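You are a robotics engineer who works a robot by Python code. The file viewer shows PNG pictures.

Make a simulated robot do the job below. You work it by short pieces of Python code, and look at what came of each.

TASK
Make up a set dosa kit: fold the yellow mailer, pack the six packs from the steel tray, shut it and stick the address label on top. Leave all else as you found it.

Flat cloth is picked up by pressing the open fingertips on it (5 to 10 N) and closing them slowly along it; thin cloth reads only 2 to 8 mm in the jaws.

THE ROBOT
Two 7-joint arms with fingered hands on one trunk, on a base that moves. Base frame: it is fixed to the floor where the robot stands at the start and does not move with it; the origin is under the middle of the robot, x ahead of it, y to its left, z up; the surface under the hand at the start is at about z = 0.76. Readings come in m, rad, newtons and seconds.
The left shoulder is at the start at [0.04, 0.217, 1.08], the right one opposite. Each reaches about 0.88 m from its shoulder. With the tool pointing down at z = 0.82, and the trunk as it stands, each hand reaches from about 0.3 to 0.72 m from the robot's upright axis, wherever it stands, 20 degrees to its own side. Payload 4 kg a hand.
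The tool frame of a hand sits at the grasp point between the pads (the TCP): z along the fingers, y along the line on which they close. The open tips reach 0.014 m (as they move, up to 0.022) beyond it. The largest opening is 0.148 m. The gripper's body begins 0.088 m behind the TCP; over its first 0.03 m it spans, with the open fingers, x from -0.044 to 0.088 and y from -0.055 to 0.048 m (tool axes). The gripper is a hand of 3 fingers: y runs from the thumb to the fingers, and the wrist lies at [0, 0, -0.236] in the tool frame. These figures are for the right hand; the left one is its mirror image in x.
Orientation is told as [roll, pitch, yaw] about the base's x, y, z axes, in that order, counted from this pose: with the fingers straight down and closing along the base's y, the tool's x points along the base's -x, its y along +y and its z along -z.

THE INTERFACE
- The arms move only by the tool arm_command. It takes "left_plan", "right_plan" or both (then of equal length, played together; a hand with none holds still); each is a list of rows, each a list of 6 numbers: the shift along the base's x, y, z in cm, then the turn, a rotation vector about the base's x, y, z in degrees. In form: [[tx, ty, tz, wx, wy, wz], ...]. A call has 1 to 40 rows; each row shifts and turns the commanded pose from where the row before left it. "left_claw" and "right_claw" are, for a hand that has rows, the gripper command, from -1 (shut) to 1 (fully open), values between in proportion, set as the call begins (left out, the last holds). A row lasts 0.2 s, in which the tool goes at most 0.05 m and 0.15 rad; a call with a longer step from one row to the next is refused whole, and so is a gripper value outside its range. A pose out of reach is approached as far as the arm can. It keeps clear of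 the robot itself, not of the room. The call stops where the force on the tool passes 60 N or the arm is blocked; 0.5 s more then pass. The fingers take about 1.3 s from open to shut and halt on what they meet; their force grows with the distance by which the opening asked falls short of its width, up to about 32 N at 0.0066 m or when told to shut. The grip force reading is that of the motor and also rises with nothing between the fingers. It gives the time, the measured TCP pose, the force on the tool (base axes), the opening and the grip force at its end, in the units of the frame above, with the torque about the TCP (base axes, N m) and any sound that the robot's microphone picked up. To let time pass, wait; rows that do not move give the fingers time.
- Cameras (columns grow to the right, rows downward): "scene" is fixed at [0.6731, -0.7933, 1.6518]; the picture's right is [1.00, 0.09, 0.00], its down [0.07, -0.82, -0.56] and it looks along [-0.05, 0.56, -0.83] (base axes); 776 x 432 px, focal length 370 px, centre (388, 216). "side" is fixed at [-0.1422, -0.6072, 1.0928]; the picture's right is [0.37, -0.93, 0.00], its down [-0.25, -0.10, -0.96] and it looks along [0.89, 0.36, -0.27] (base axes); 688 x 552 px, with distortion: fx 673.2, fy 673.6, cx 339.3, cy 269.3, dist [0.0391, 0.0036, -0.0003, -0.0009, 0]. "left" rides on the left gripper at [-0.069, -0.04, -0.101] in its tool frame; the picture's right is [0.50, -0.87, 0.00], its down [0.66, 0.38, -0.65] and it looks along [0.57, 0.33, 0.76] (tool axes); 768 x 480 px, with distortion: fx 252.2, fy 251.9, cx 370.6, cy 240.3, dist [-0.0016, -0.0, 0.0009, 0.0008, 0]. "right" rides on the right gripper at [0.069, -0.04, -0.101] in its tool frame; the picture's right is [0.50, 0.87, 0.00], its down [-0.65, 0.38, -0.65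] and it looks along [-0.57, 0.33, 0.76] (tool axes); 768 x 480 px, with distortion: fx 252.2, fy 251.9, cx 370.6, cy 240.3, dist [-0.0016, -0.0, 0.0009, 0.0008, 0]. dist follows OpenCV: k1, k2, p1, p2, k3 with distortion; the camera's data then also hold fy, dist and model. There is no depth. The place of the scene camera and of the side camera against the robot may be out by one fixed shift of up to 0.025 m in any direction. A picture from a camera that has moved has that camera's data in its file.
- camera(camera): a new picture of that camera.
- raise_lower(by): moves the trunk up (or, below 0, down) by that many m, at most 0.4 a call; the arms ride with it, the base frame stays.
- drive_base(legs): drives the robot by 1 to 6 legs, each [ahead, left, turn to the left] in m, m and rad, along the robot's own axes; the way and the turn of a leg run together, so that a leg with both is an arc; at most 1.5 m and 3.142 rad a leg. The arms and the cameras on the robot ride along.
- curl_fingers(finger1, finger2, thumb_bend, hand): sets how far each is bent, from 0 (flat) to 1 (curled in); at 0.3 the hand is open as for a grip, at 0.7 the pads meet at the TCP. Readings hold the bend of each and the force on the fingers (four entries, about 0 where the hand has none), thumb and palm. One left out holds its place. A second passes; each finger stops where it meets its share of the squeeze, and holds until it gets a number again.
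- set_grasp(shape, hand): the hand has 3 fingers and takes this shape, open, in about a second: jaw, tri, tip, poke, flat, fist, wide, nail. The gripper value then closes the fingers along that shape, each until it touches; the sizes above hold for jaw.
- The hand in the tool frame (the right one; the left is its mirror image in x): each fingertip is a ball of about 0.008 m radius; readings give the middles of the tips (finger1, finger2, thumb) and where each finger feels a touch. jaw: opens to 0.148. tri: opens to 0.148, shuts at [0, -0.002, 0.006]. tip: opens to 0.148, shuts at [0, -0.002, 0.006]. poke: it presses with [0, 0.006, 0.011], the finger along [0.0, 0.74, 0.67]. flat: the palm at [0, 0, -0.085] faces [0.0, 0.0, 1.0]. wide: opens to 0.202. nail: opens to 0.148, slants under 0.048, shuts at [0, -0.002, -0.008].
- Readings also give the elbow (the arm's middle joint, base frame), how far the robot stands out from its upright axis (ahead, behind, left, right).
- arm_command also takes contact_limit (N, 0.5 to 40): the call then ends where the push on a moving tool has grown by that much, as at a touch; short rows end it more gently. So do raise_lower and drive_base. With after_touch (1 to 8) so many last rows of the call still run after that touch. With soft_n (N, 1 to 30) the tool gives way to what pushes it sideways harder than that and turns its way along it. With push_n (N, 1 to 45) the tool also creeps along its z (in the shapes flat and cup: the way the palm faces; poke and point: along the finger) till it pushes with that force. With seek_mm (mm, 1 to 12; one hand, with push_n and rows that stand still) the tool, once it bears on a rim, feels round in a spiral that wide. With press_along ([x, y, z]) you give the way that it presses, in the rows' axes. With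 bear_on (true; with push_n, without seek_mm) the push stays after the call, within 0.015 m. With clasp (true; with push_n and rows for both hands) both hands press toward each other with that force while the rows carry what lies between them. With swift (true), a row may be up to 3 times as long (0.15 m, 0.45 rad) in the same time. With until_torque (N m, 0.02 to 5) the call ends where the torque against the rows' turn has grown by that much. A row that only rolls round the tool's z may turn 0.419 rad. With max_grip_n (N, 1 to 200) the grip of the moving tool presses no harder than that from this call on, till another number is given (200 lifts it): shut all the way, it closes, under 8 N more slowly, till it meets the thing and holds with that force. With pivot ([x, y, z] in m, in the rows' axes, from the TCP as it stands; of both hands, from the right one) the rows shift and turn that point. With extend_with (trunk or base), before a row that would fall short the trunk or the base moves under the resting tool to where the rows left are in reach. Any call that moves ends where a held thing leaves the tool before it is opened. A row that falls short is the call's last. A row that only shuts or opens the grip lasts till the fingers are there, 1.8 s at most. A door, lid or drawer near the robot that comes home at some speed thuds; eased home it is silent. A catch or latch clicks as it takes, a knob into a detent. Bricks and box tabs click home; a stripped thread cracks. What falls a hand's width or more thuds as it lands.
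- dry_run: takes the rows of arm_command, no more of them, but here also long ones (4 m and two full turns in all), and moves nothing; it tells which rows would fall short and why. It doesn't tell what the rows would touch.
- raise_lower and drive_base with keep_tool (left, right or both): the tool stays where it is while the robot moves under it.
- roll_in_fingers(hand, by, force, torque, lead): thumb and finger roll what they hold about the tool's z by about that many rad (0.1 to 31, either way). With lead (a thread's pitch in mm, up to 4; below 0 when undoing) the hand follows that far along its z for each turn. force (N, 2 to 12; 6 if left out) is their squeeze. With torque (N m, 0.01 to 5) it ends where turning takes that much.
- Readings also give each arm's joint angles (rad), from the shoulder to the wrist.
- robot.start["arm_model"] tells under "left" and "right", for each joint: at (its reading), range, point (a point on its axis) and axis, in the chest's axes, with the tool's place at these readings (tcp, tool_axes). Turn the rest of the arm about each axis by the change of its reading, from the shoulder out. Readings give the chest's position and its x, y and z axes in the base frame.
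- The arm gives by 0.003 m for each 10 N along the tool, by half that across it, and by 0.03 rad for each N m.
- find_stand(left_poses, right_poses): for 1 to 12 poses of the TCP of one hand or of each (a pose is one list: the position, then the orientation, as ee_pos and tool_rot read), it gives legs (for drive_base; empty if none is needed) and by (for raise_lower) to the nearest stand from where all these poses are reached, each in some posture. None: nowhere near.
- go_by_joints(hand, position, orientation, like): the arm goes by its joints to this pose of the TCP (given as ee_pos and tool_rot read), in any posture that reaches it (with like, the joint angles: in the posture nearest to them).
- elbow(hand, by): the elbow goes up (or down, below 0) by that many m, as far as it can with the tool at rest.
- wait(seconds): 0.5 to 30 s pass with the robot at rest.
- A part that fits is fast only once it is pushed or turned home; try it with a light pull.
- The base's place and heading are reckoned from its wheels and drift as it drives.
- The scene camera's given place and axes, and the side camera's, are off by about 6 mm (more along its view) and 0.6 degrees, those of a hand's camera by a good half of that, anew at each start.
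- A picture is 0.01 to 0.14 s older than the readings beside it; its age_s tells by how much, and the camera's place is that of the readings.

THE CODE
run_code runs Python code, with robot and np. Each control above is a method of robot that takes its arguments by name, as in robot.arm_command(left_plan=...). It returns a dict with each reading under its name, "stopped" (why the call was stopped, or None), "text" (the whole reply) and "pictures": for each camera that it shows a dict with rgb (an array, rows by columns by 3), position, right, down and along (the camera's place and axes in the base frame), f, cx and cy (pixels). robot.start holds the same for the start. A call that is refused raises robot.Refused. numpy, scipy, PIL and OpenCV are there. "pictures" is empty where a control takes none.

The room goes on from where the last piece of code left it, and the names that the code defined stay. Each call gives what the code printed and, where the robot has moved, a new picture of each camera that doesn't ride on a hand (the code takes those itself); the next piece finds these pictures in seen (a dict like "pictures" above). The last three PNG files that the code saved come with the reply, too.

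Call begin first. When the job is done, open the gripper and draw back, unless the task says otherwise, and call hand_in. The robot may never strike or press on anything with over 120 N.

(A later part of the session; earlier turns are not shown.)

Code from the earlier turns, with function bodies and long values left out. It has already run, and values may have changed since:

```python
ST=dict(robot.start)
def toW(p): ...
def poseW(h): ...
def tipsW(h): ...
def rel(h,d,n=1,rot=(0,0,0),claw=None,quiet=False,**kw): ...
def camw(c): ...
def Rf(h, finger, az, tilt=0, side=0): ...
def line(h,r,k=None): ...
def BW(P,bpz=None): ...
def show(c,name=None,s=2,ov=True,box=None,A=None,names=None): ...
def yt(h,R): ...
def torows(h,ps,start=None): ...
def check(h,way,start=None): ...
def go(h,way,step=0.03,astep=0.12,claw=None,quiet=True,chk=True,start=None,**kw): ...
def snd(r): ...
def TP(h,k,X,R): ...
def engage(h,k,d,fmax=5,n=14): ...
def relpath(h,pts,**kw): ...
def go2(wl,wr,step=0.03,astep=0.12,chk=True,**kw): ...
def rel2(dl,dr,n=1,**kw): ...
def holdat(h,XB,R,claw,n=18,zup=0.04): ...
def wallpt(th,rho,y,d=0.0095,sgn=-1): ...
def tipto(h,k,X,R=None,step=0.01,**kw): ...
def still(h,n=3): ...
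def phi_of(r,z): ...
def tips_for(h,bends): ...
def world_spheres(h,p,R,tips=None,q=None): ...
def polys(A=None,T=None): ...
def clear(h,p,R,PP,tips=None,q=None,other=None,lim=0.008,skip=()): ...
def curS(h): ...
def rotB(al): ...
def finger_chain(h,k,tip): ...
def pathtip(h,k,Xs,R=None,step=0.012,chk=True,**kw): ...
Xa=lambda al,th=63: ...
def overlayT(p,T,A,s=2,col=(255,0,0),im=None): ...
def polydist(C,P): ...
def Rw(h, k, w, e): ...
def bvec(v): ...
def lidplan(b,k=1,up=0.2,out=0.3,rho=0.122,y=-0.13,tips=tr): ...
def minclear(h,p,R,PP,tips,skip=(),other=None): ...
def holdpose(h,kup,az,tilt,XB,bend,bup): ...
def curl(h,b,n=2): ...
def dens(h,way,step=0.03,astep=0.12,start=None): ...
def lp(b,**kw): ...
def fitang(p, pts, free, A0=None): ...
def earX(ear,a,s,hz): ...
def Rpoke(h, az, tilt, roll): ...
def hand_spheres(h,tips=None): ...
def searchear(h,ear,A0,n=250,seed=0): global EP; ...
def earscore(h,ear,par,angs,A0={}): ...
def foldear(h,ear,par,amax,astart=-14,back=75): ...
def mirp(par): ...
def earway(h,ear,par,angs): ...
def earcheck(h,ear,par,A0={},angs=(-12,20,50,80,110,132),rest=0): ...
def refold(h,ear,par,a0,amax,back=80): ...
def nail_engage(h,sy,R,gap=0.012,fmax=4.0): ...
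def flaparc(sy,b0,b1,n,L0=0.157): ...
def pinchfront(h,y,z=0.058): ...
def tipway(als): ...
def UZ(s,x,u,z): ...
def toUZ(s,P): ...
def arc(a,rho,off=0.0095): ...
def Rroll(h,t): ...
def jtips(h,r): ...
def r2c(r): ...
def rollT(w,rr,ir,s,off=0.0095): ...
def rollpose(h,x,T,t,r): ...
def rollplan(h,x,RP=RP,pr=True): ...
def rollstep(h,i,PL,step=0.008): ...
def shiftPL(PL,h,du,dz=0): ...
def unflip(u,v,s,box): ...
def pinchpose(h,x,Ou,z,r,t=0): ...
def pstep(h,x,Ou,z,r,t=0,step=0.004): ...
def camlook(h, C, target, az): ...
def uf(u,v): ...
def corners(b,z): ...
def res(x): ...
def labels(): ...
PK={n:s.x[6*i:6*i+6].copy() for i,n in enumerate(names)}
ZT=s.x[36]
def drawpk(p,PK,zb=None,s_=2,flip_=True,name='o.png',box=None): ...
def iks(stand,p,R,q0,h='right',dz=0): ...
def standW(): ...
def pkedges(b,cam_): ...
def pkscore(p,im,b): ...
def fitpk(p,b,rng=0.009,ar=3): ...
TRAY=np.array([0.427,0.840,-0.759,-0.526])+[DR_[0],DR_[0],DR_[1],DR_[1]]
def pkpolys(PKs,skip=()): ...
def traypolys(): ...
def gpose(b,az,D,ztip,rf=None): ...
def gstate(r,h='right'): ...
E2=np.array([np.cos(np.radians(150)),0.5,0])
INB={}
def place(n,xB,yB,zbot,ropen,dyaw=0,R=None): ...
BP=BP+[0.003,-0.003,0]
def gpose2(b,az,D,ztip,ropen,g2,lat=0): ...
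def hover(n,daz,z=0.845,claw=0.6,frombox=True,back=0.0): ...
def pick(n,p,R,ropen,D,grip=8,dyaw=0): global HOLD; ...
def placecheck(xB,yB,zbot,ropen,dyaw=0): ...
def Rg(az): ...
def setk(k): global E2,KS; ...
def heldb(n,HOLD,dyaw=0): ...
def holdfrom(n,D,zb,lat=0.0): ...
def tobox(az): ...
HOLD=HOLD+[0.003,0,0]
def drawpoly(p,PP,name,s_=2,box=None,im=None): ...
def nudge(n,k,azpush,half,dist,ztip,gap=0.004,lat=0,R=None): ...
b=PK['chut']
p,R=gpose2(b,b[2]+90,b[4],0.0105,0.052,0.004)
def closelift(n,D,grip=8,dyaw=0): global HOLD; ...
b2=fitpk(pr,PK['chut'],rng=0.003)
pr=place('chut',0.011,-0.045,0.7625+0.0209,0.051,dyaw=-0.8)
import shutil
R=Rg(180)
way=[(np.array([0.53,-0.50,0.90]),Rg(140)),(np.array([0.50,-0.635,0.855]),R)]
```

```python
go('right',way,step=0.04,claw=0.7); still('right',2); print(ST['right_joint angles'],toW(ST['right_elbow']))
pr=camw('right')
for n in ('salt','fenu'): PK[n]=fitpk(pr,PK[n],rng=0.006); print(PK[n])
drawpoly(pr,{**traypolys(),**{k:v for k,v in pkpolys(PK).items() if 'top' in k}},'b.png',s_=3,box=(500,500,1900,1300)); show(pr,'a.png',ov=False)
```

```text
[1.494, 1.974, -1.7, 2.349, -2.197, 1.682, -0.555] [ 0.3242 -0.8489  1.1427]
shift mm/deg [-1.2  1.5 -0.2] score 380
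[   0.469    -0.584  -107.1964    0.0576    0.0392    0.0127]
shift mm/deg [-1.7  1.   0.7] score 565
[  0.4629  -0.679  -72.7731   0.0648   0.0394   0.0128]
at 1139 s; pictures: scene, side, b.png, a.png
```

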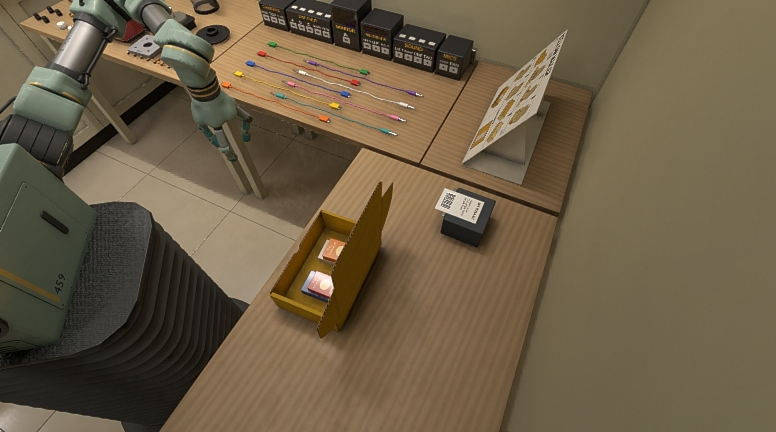

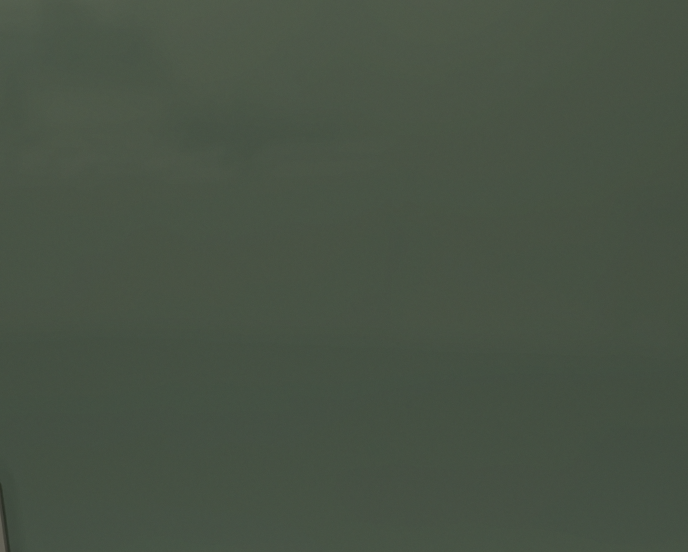

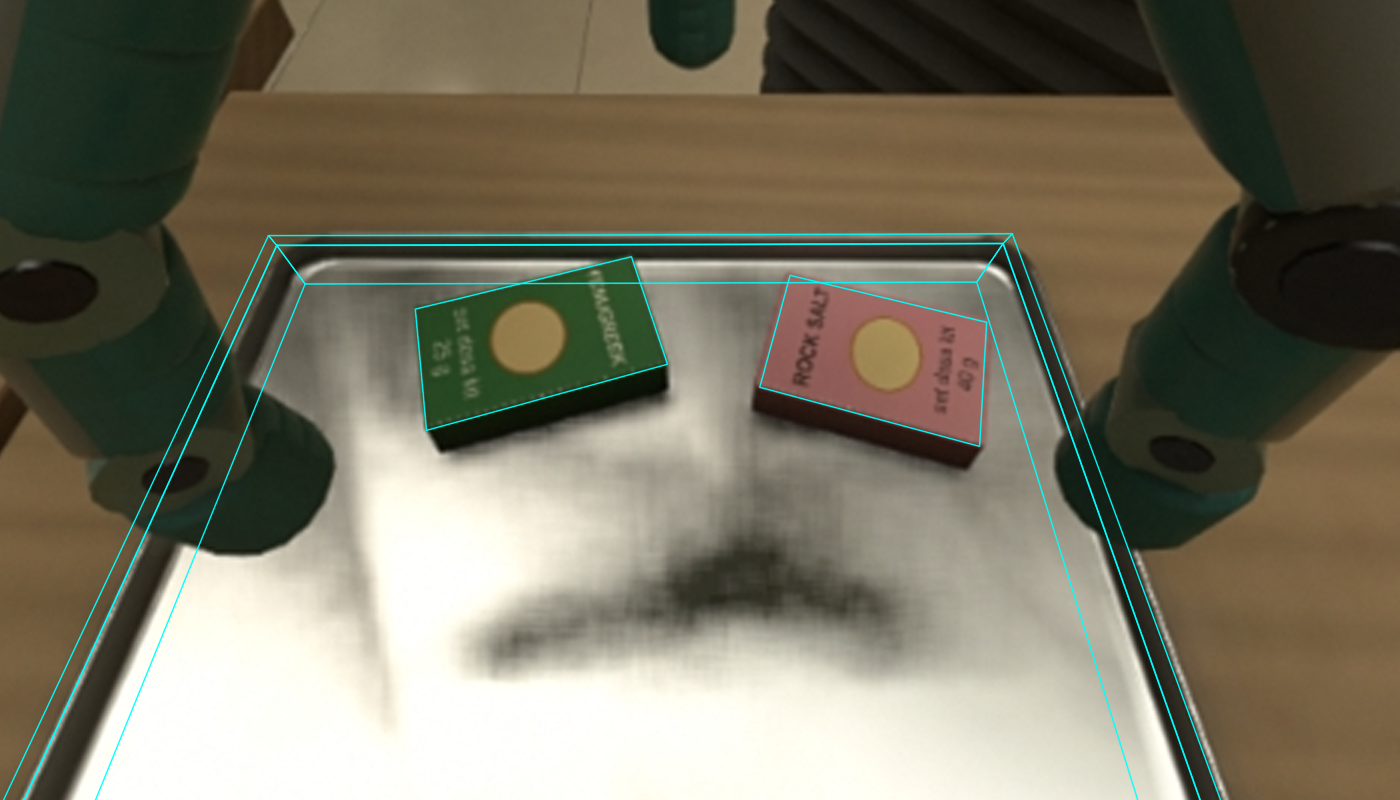

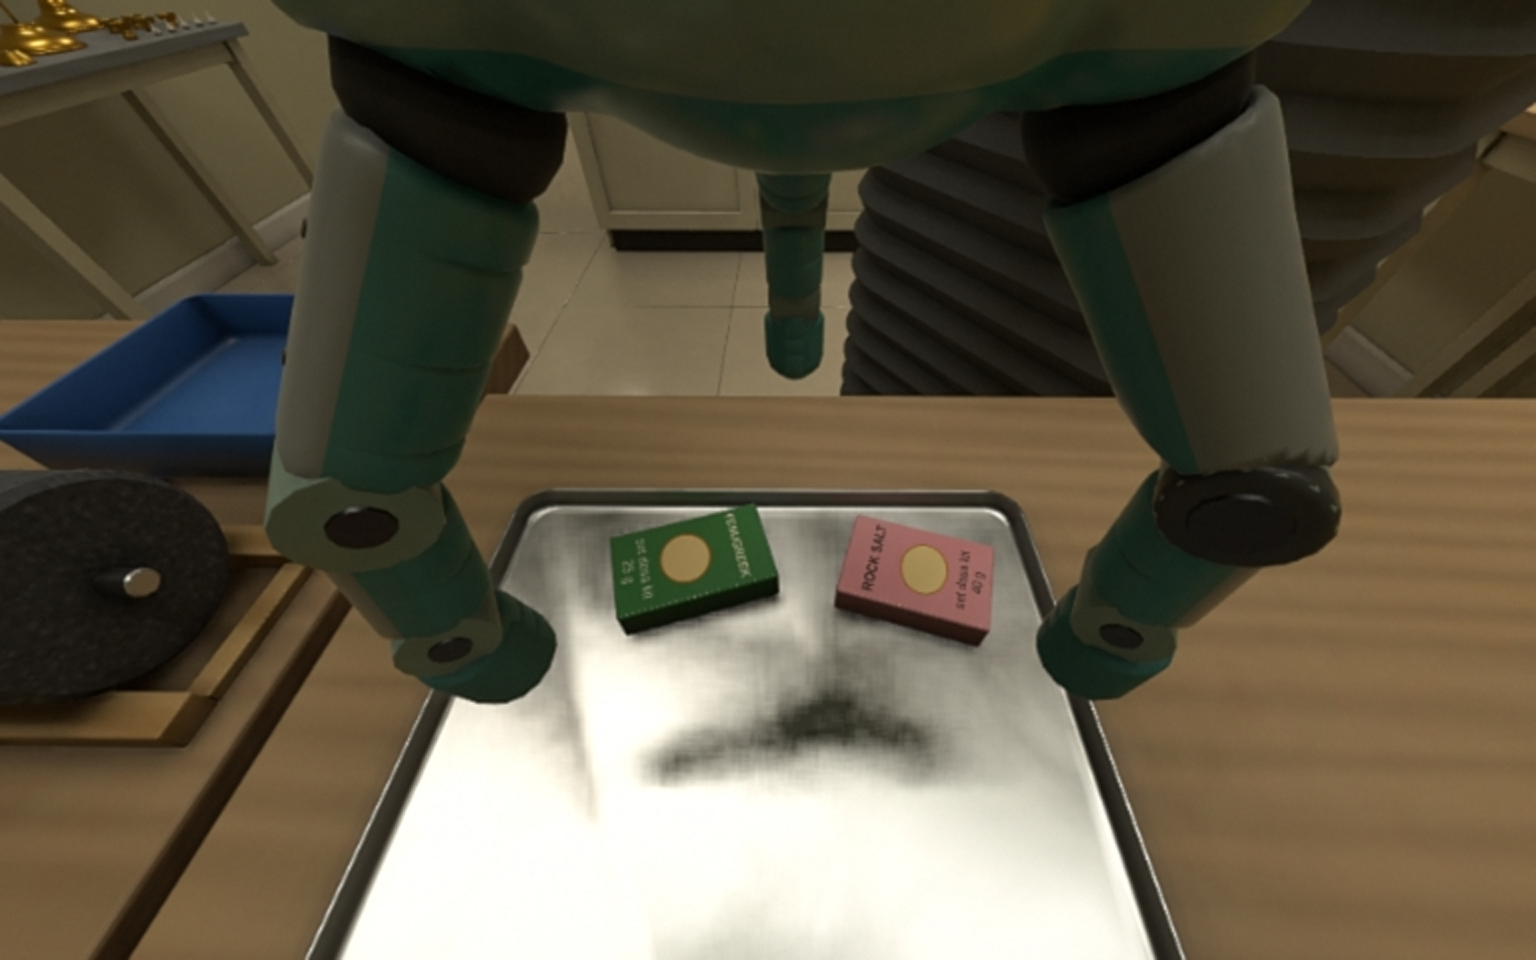

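```python
def traypolys():
    x0,x1,y0,y1=TRAY; ring=lambda d,z:np.array([(x0+d,y0+d,z),(x0+d,y1-d,z),(x1-d,y1-d,z),(x1-d,y0+d,z)])
    a,b,c=ring(0,0.773),ring(0.003,0.773),ring(0.006,0.762); D={}
    for j in range(4):
        k=(j+1)%4; D['rim%d'%j]=np.array([a[j],a[k],b[k],b[j]]); D['slope%d'%j]=np.array([b[j],b[k],c[k],c[j]])
    return D
TRAY[3]+=0.002
def straddle(p,R,ropen):
    go('right',[(p+[0,0,0.025],R)],claw=r2c(ropen)); still('right',2)
    e=p-poseW('right')[0]+[0,0,0.025]; print('err',e.round(4))
    r=rel('right',[e[0],e[1],-0.015],n=3,quiet=True,contact_limit=2)
    if not r['stopped']: r=rel('right',[0,0,-0.014],n=10,quiet=True,contact_limit=1.2)
    line('right',r); print((poseW('right')[0]-p).round(4))
b=PK['salt']; p,R=gpose2(b,b[2]-90,b[4],0.0095,0.048,0.003); print(clear('right',p,R,{**traypolys(),**pkpolys(PK)},tips=jtips('right',0.048)))
print(check('right',[(p+[0,0,0.06],R),(p-[0,0,0.004],R)]))
straddle(p,R,0.048)
pr=camw('right'); b2=fitpk(pr,PK['salt'],rng=0.003); drawpk(pr,PK,name='b.png')
```

```text
f1dist/rim0 2, f1dist/slope0 2, f1tip/salt_3 2, f1tip/salt_top 2, f1tip/slope0 3, f0tip/table 4, f1tip/table 4
every row is in reach
err [ 0.0016 -0.0026  0.0001]
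tip [[0.4959, -0.6374, 0.773], [0.4407, -0.5769, 0.7729], [0.521, -0.5572, 0.773]] F [-0.1  0.5  1. ] ff [0.0, 0.9, 0.0, 0.0] touch [None, [0.4387, -0.574, 0.7644], None] stop []
[-0.     -0.0017  0.0014]
shift mm/deg [-1.1 -0.3 -0.3] score 350
at 1144 s; pictures: scene, side, b.png
```

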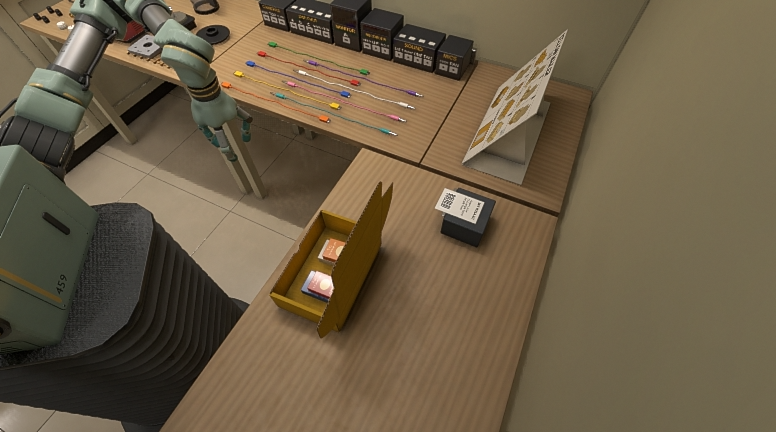

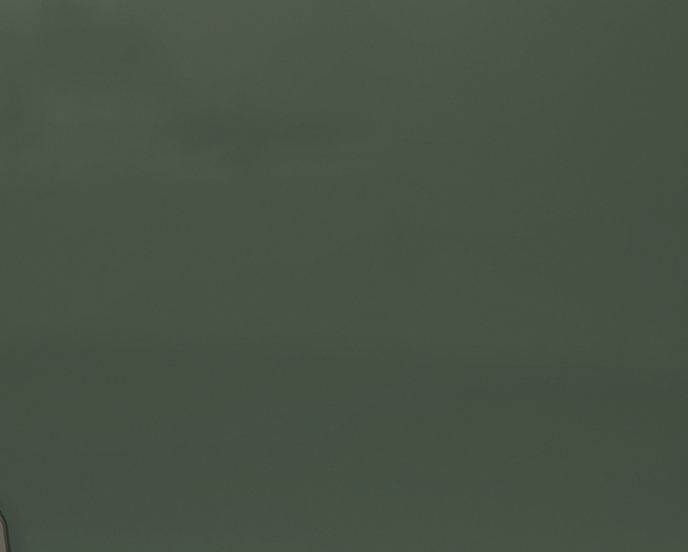

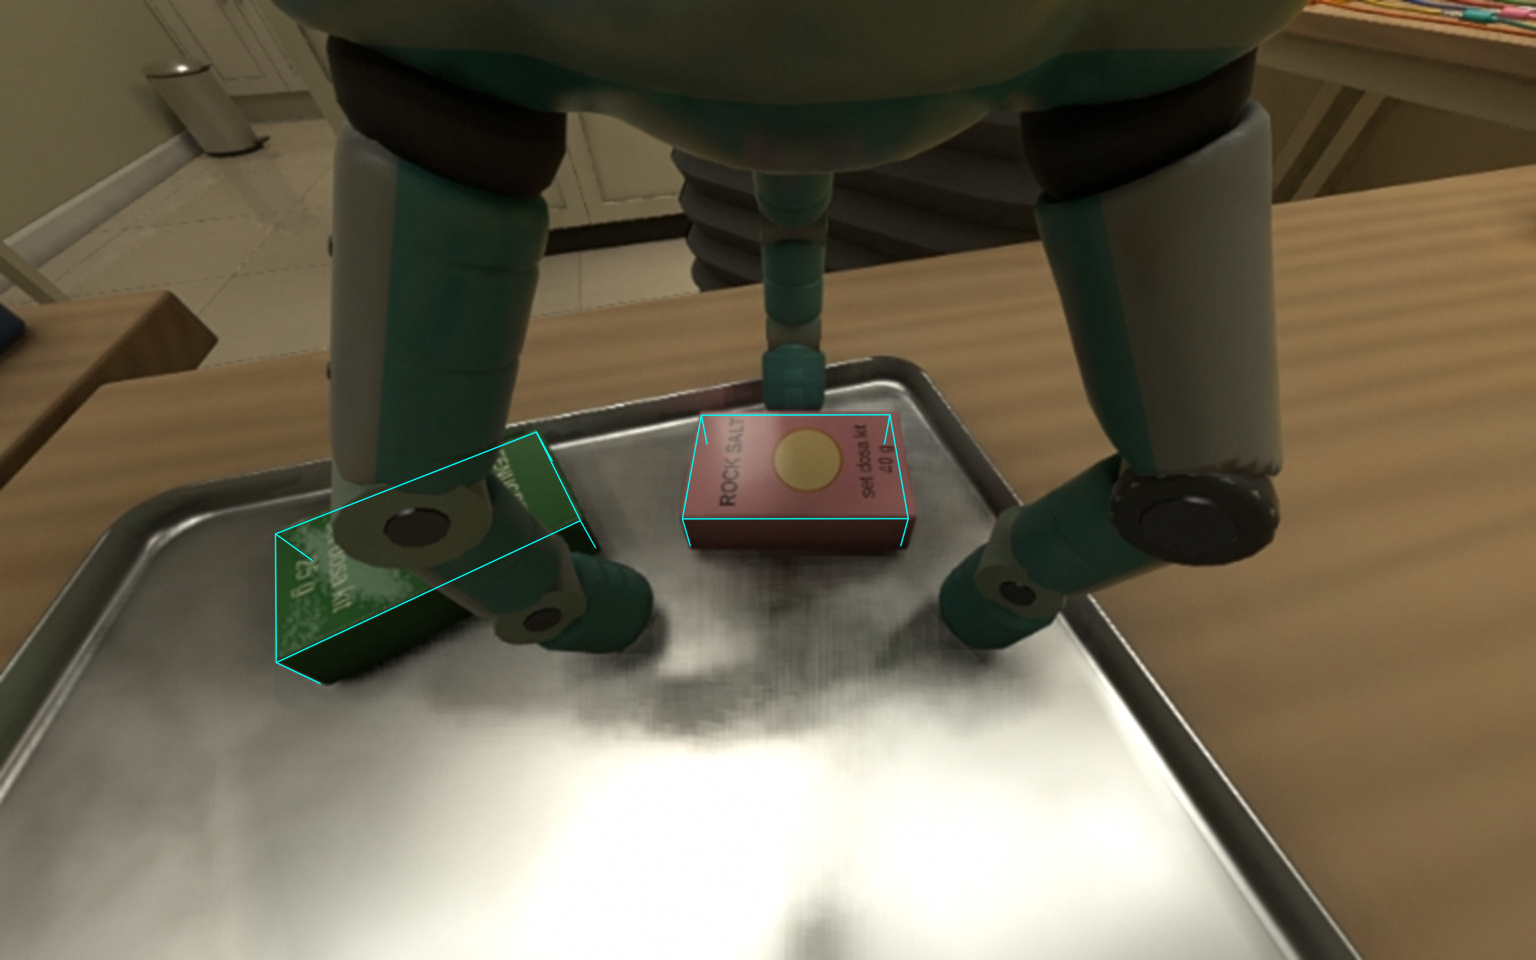

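```python
print(closelift('salt',b[4],grip=6))
s_=placecheck(0.012,0.052,0.7625+0.0231+0.0172,0.047,dyaw=0)
```

```text
r [0.0285 0.0369 0.0288] z [0.0051 0.0068 0.006 ] ff [2.1, 6.6, 0.1, 0.0, 3.4, 0.1] w 0.0486 F [-0.1  0.4  1.2] 
r [0.0292 0.0369 0.0287] z [0.0049 0.0068 0.0055] ff [3.1, 9.0, 0.0, 0.0, 4.5, 0.0] w 0.0469 F [0.  0.2 0.6] 
r [0.0275 0.0369 0.0276] z [0.0051 0.0068 0.0043] ff [2.9, 6.2, 0.0, 0.0, 3.4, 0.0] w 0.0467 F [0.3 0.4 0.5] 
r [0.0277 0.0374 0.0276] z [0.0053 0.0058 0.0043] ff [3.6, 7.6, 0.0, 0.1, 3.9, 0.0] w 0.0466 F [ 0.1  0.1 -0.5] 
shift mm/deg [-3.8  0.7 -0.1] score 302
[-0.0131  0.0081  0.017 ]
True
0.0 f1tip/urad_3 3, f1tip/urad_top 3, f0tip/urad_1 6, f0tip/urad_top 6, f0tip/urad_2 6, f1dist/urad_3 8, f1dist/urad_top 8
at 1149 s; pictures: scene, side, a.png
```

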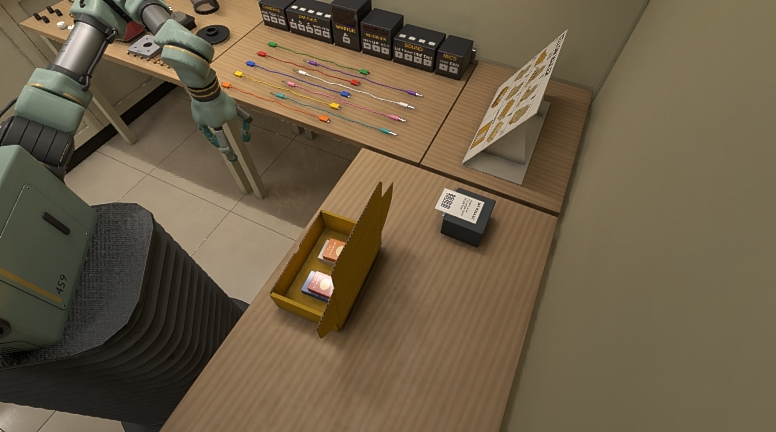

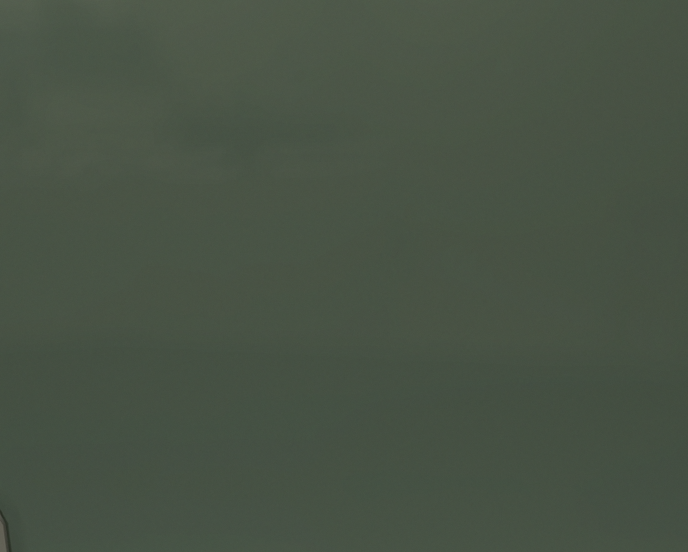

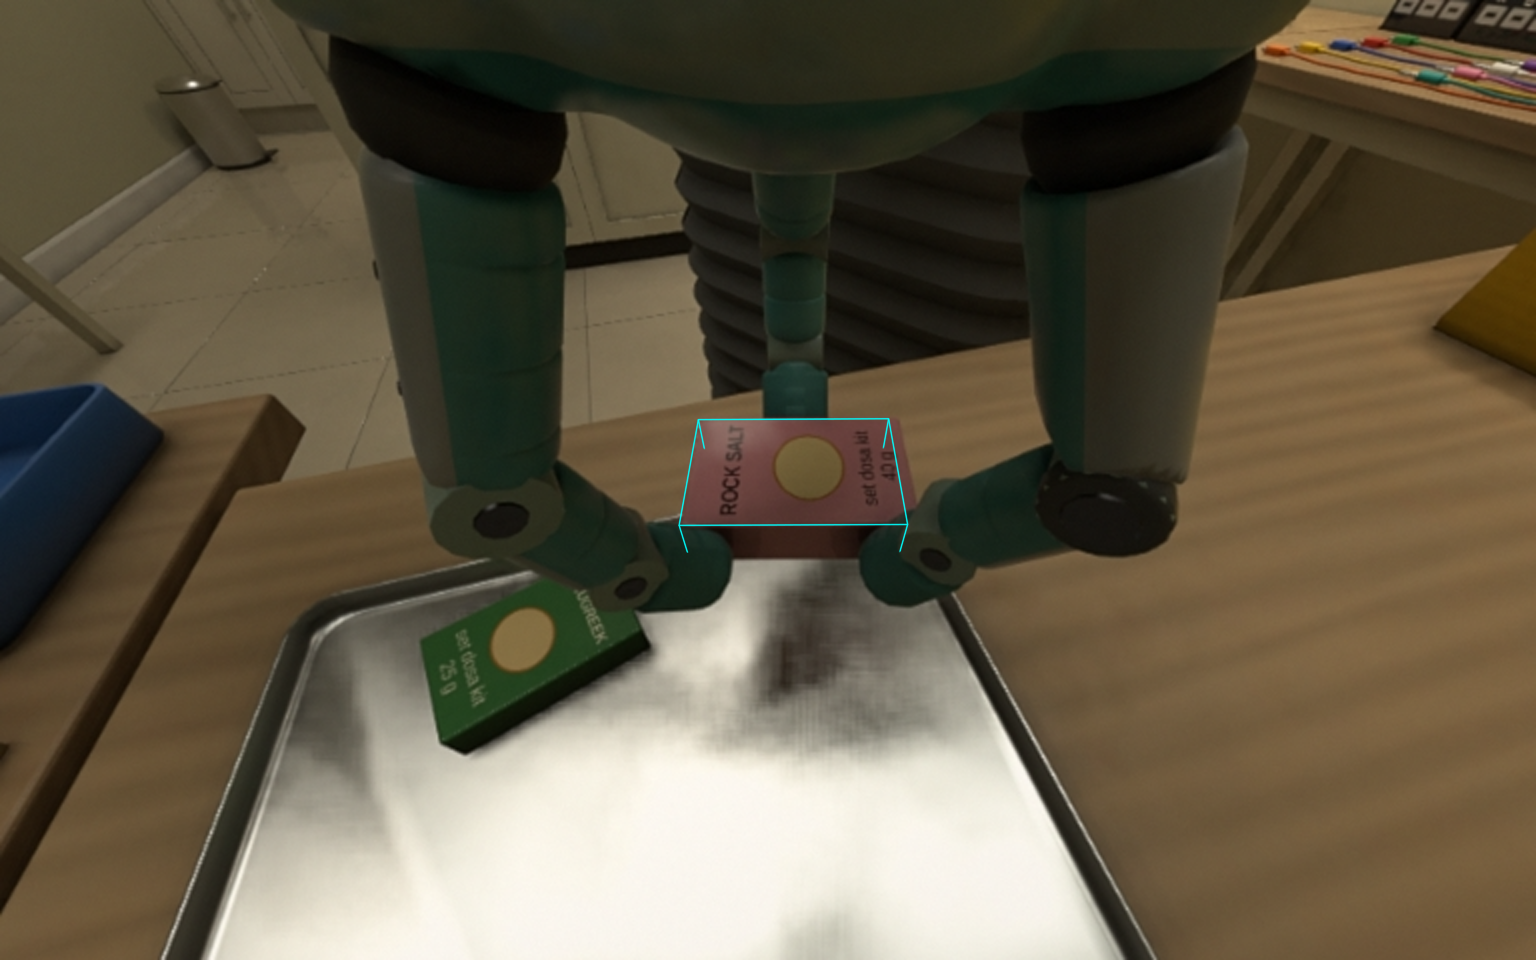

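```python
HOLD=HOLD-E2*0.002-[0,0,0.001]
tobox(90+BP[2])
pr=place('salt',0.012,-0.044,0.7625+0.0209+0.0175,0.046,dyaw=0); del PK['salt']
```

```text
r [0.0273 0.0384 0.0263] z [0.0059 0.0061 0.0047] ff [3.7, 6.7, 0.0, 0.0, 2.9, 0.0] w 0.0466 F [-0.9  0.7 -0.3] 
r [0.0273 0.0369 0.027 ] z [0.0059 0.0055 0.0054] ff [4.2, 7.4, 0.0, 0.0, 3.2, 0.0] w 0.0466 F [-1.  -0.9 -1.4] 
r [0.0276 0.0369 0.027 ] z [0.0049 0.0055 0.0054] ff [4.3, 7.4, 0.1, 0.0, 3.1, 0.1] w 0.0463 F [-0.9  0.1 -0.1] stopped in row 6 (right hand): the force on the tool changed by as much as was asked; the commanded pose now lies on the row's line, as far along as the tool got
dz [-0.0026  0.0009  0.0031]
r [0.046  0.0465 0.0454] z [0.0058 0.0057 0.0062] ff [0.0, 0.1, 0.1, 0.1, 0.0, 0.0] w 0.0759 F [0.  0.1 0.2] 
r [0.046  0.0468 0.0454] z [0.0058 0.0055 0.0062] ff [0.1, 0.0, 0.0, 0.0, 0.1, 0.0] w 0.0759 F [-0.5 -0.5 -0.5] 
shift mm/deg [-6.3  0.7  1.5] score 443
[ 0.0033 -0.0418  0.    ] 1.5
at 1165 s; pictures: scene, side, a.png
```

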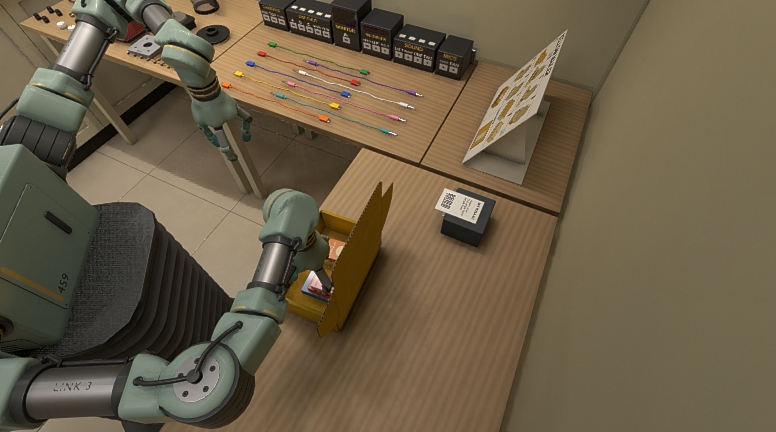

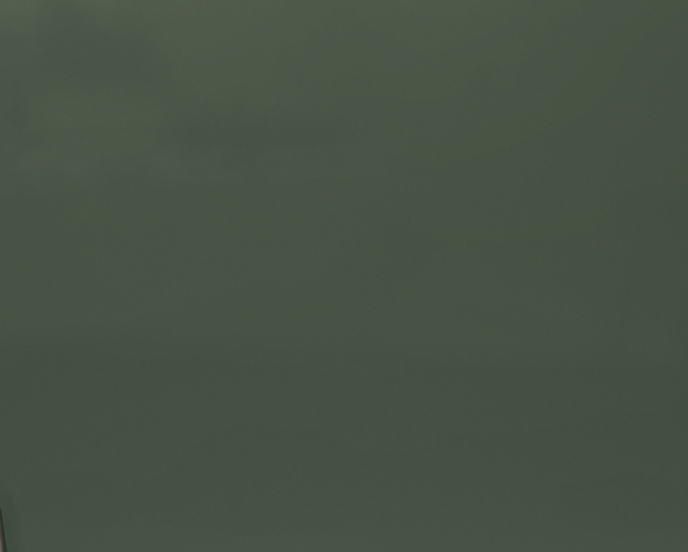

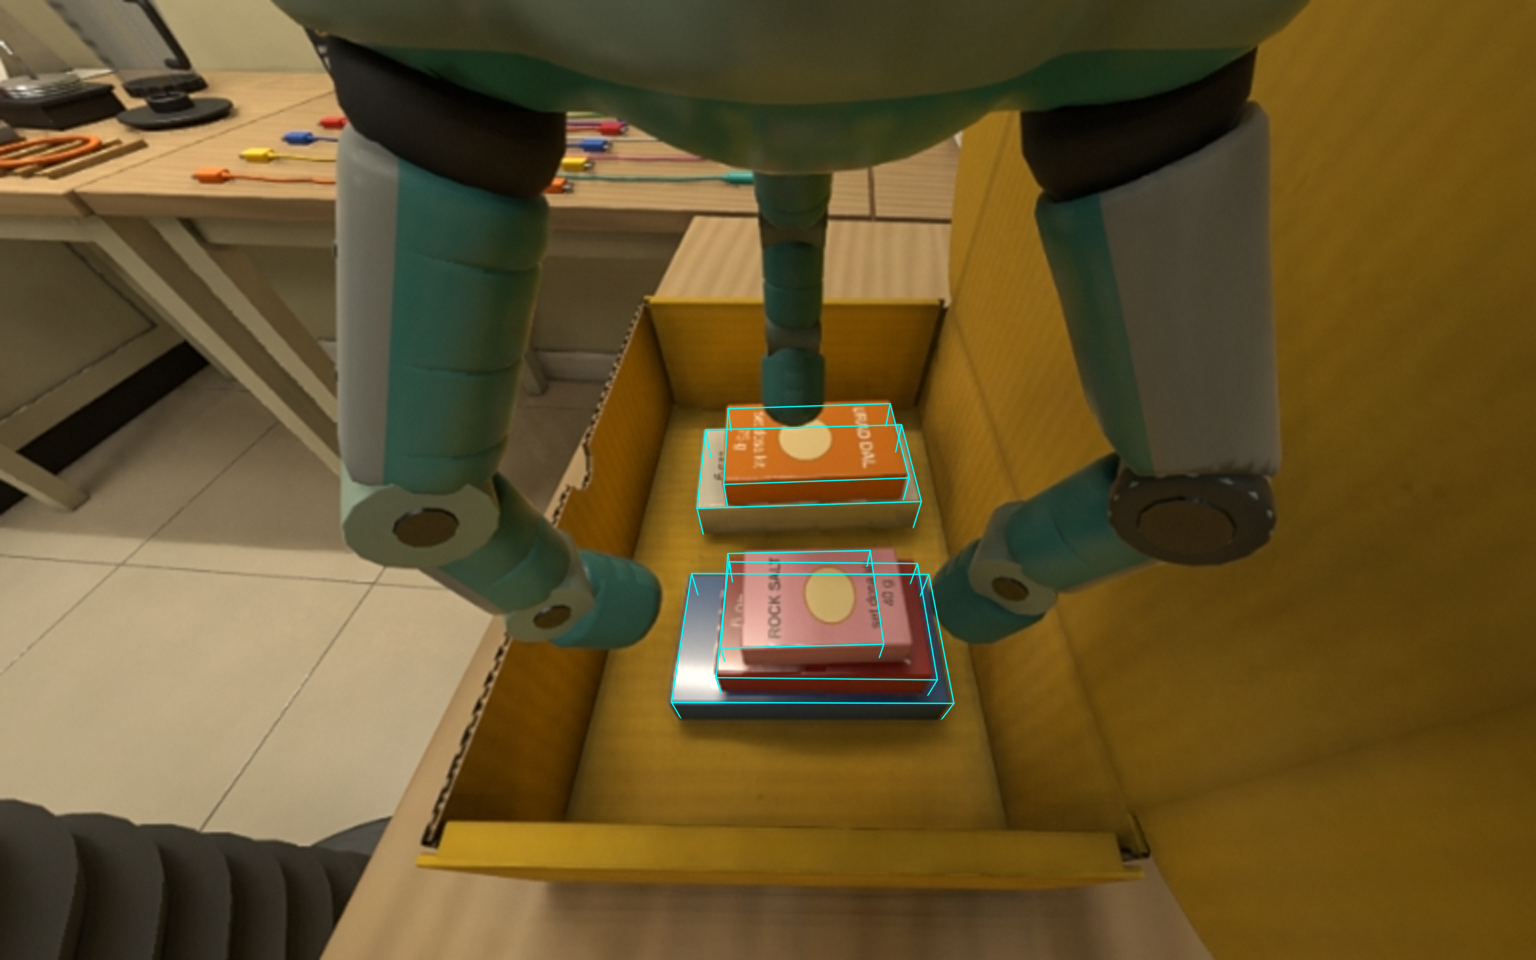

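```python
INB['salt'][:2]=BW([0.013,-0.043,0])[:2]
go('right',[(BW([-0.01,-0.24,0.14]),poseW('right')[1])],step=0.04,claw=0.3)
b=PK['fenu']; Rn=Rf('right',1,b[2]+180,tilt=15)
X,d,_=nudge('fenu',1,b[2],b[3]/2,0.025,0.0125,gap=0.005)
p,_=TP('right',1,X,Rn)
for t in (0,0.032): print(clear('right',p+d*t,Rn,{**traypolys(),**(pkpolys(PK) if t==0 else {})}))
way=[(np.array([0.53,-0.50,0.90]),Rg(107)),(p+[0,0,0.06],Rn),(p+[0,0,0.02],Rn)]
print(check('right',way+[(p,Rn),(p+d*0.032,Rn)]))
go('right',way,step=0.04); still('right',2)
e=p+[0,0,0.02]-poseW('right')[0]; print(e.round(4))
r=rel('right',e-[0,0,0.02],n=6,contact_limit=1.5,quiet=True); line('right',r)
drawpk(camw('right'),PK,name='a.png')
```

```text
f1tip/fenu_0 4, f1tip/fenu_top 4, f1dist/fenu_0 6, f1dist/fenu_top 6, f1tip/table 7
f1tip/table 7
every row is in reach
[-0.0031  0.0035 -0.0004]
tip [[0.427, -0.726, 0.795], [0.4491, -0.6346, 0.7746], [0.52, -0.6969, 0.7957]] F [ 0.9 -1.   0.1] ff [0.1, 0.0, 0.0, 0.0] touch None  []
at 1173 s; pictures: scene, side, a.png
```

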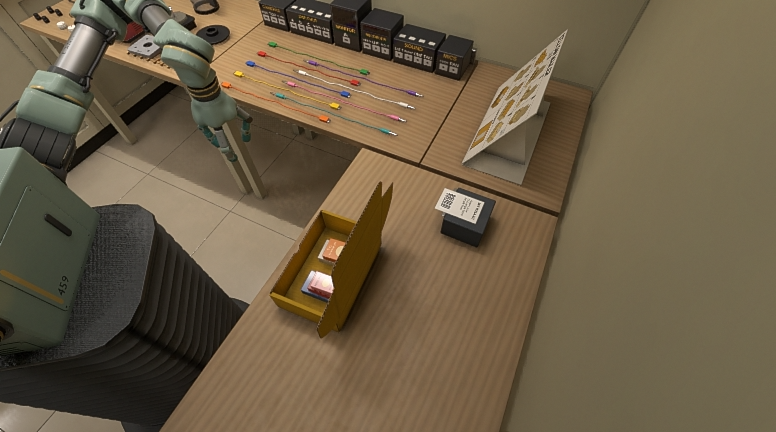

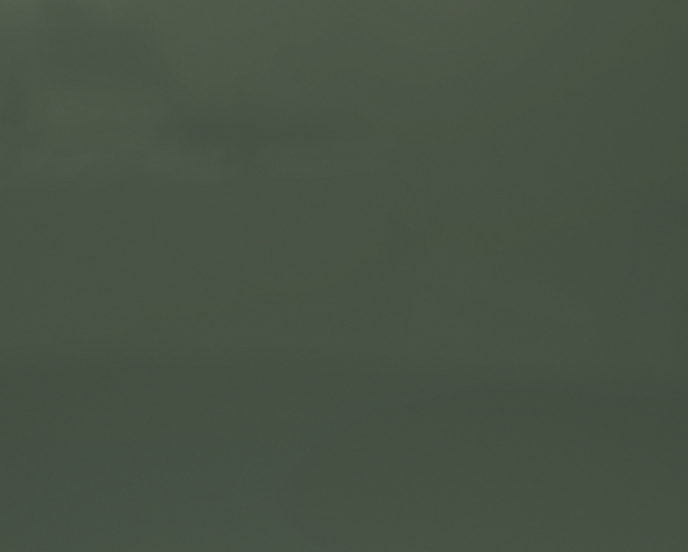

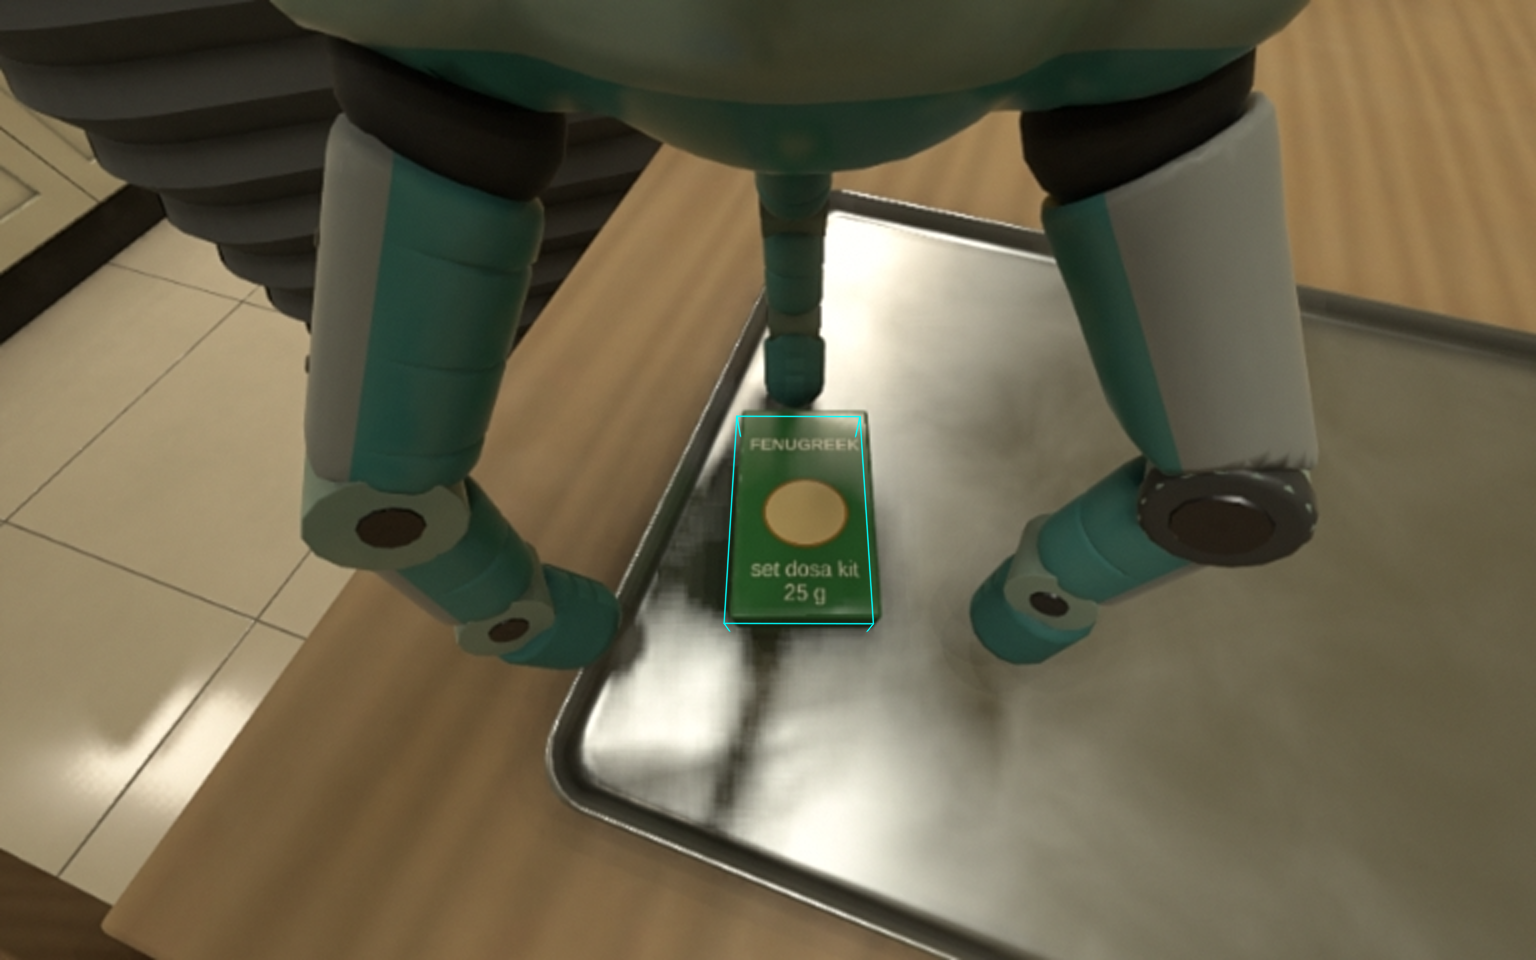

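```python
r=rel('right',d*0.029+[0.002,0,0],n=10,contact_limit=3,quiet=True); line('right',r)
rel('right',-d*0.004,n=1,quiet=True); rel('right',[0,0,0.06],n=3,quiet=True)
PK['fenu'][:2]+=d[:2]*0.025+[0.003,0]; PK['fenu'][2]+=4
R=Rg(PK['fenu'][2]-90); go('right',[(np.array([*PK['fenu'][:2],0.835])-0.015*(R@E2),R)],claw=0.5); still('right',2)
pr=camw('right'); PK['fenu']=fitpk(pr,PK['fenu'],rng=0.0075,ar=12); drawpk(pr,PK,name='a.png'); print(PK['fenu'])
b=PK['fenu']; p,R=gpose2(b,b[2]-90,b[4],0.0105,0.048,0.003); print(clear('right',p,R,{**traypolys(),**pkpolys(PK)},tips=jtips('right',0.048)))
print(clear('right',p,R,{**traypolys()},tips=jtips('right',0.048)))
```

```text
tip [[0.4366, -0.7546, 0.7943], [0.4593, -0.6622, 0.7738], [0.5296, -0.7255, 0.795]] F [ 0.2  0.1 -0.1] ff [0.0, 0.1, 0.0, 0.0] touch None  []
shift mm/deg [-1.9  1.6 -3.7] score 555
[  0.4714  -0.7014 -72.4827   0.0648   0.0394   0.0128]
f1tip/fenu_3 2, f1tip/fenu_top 2, f1dist/fenu_3 4, f1dist/fenu_top 4, f1dist/slope0 4, f1dist/rim0 4, f0tip/table 5
f1dist/slope0 4, f1dist/rim0 4, f0tip/table 5, f1tip/table 5, f2tip/table 5, f1tip/slope0 5, f1tip/rim0 6
at 1182 s; pictures: scene, side, a.png
```

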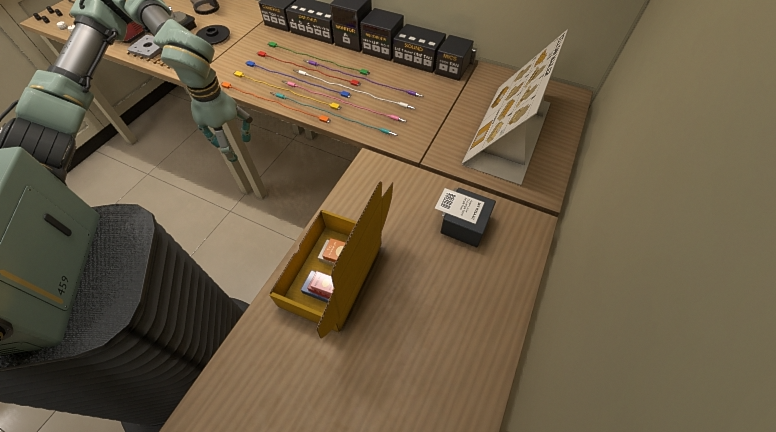

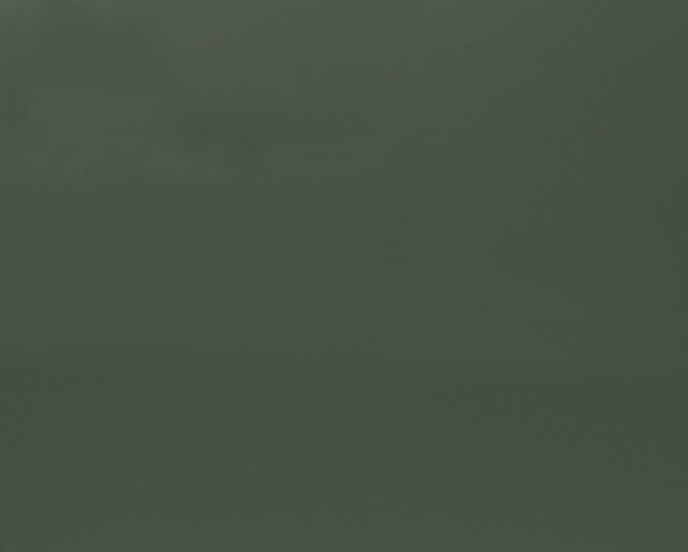

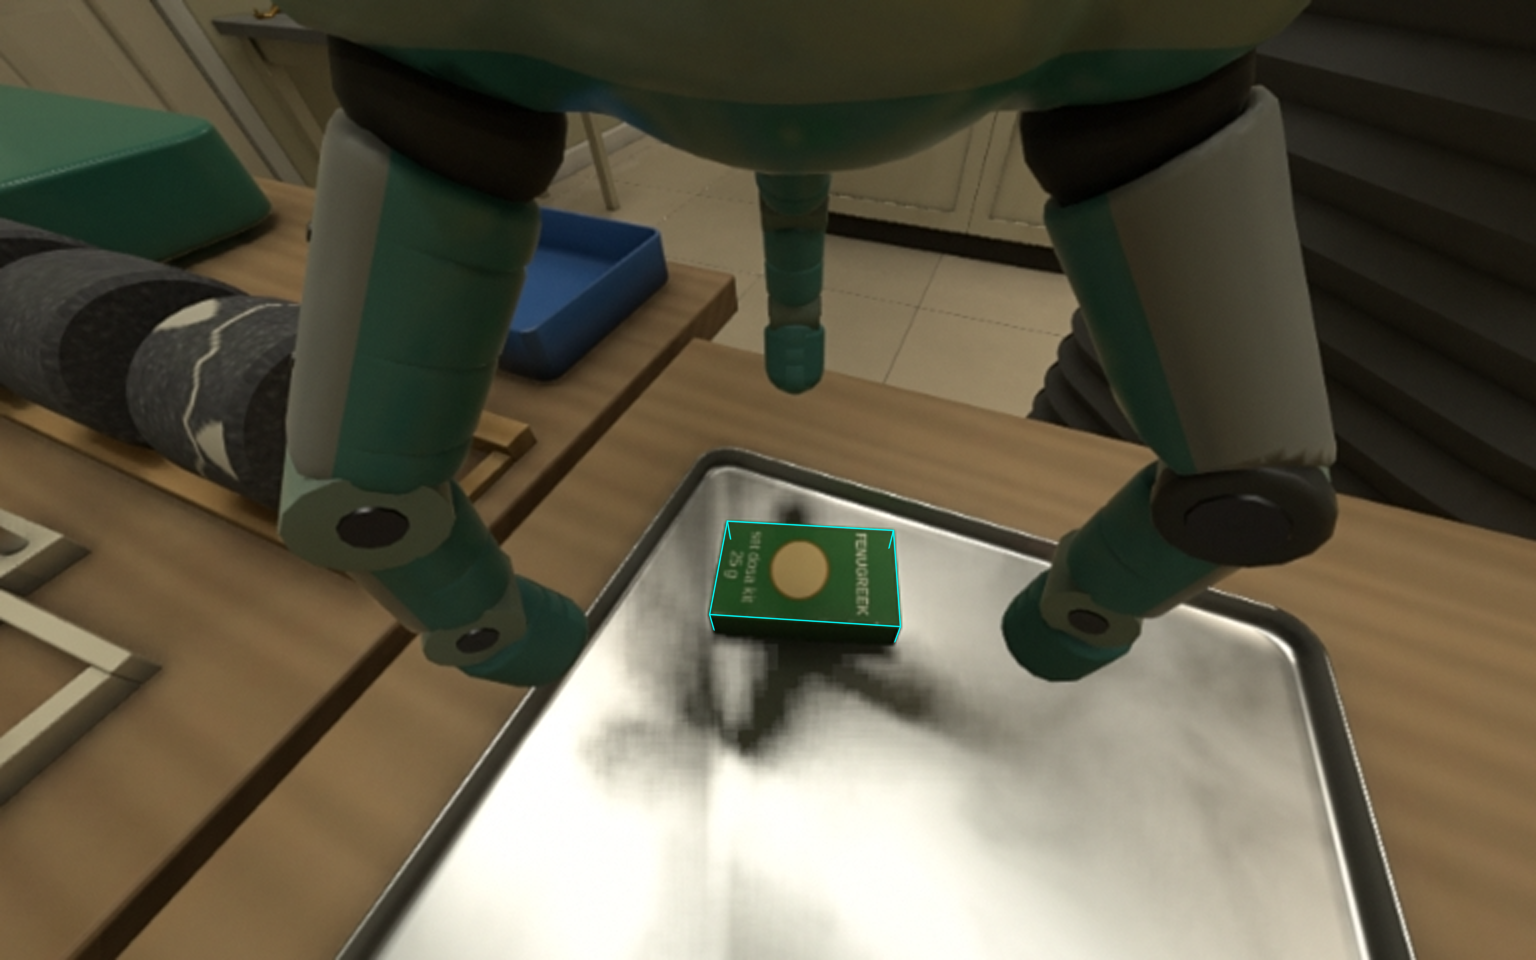

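```python
p,R=gpose2(b,b[2]-90,b[4],0.0105,0.048,0.004)
straddle(p,R,0.048)
if tipsW('right')[:,2].max()<0.7745: print(closelift('fenu',b[4],grip=6))
else: drawpk(camw('right'),PK,name='a.png')
```

```text
err [ 0.0006 -0.0004  0.0006]
tip [[0.5232, -0.7299, 0.7711], [0.4423, -0.712, 0.7723], [0.4991, -0.6511, 0.7714]] F [0.6 0.7 1.2] ff [0.9, 0.1, 0.0, 0.1] touch [[0.5239, -0.7307, 0.7626], None, None] stop []
[ 0.0015 -0.0012 -0.0008]
r [0.0288 0.0365 0.0292] z [0.0048 0.0057 0.0058] ff [2.6, 7.3, 0.0, 0.0, 3.7, 0.0] w 0.0493 F [ 0.2 -0.2  1.1] 
r [0.0298 0.0365 0.028 ] z [0.005  0.0058 0.0048] ff [3.0, 8.2, 0.0, 0.0, 4.4, 0.1] w 0.0493 F [-0.5  0.1  0.8] 
r [0.0297 0.0365 0.028 ] z [0.0046 0.0058 0.0048] ff [2.7, 7.5, 0.0, 0.0, 4.9, 0.0] w 0.049 F [ 0.4  0.6 -0.6] 
r [0.0297 0.0365 0.028 ] z [0.0046 0.0058 0.0048] ff [2.6, 7.6, 0.0, 0.1, 4.9, 0.1] w 0.049 F [-0.2  0.2 -0.3] 
shift mm/deg [-2.   1.1 -0. ] score 343
[-0.0118  0.0049  0.0173]
True
at 1193 s; pictures: scene, side, a.png
```

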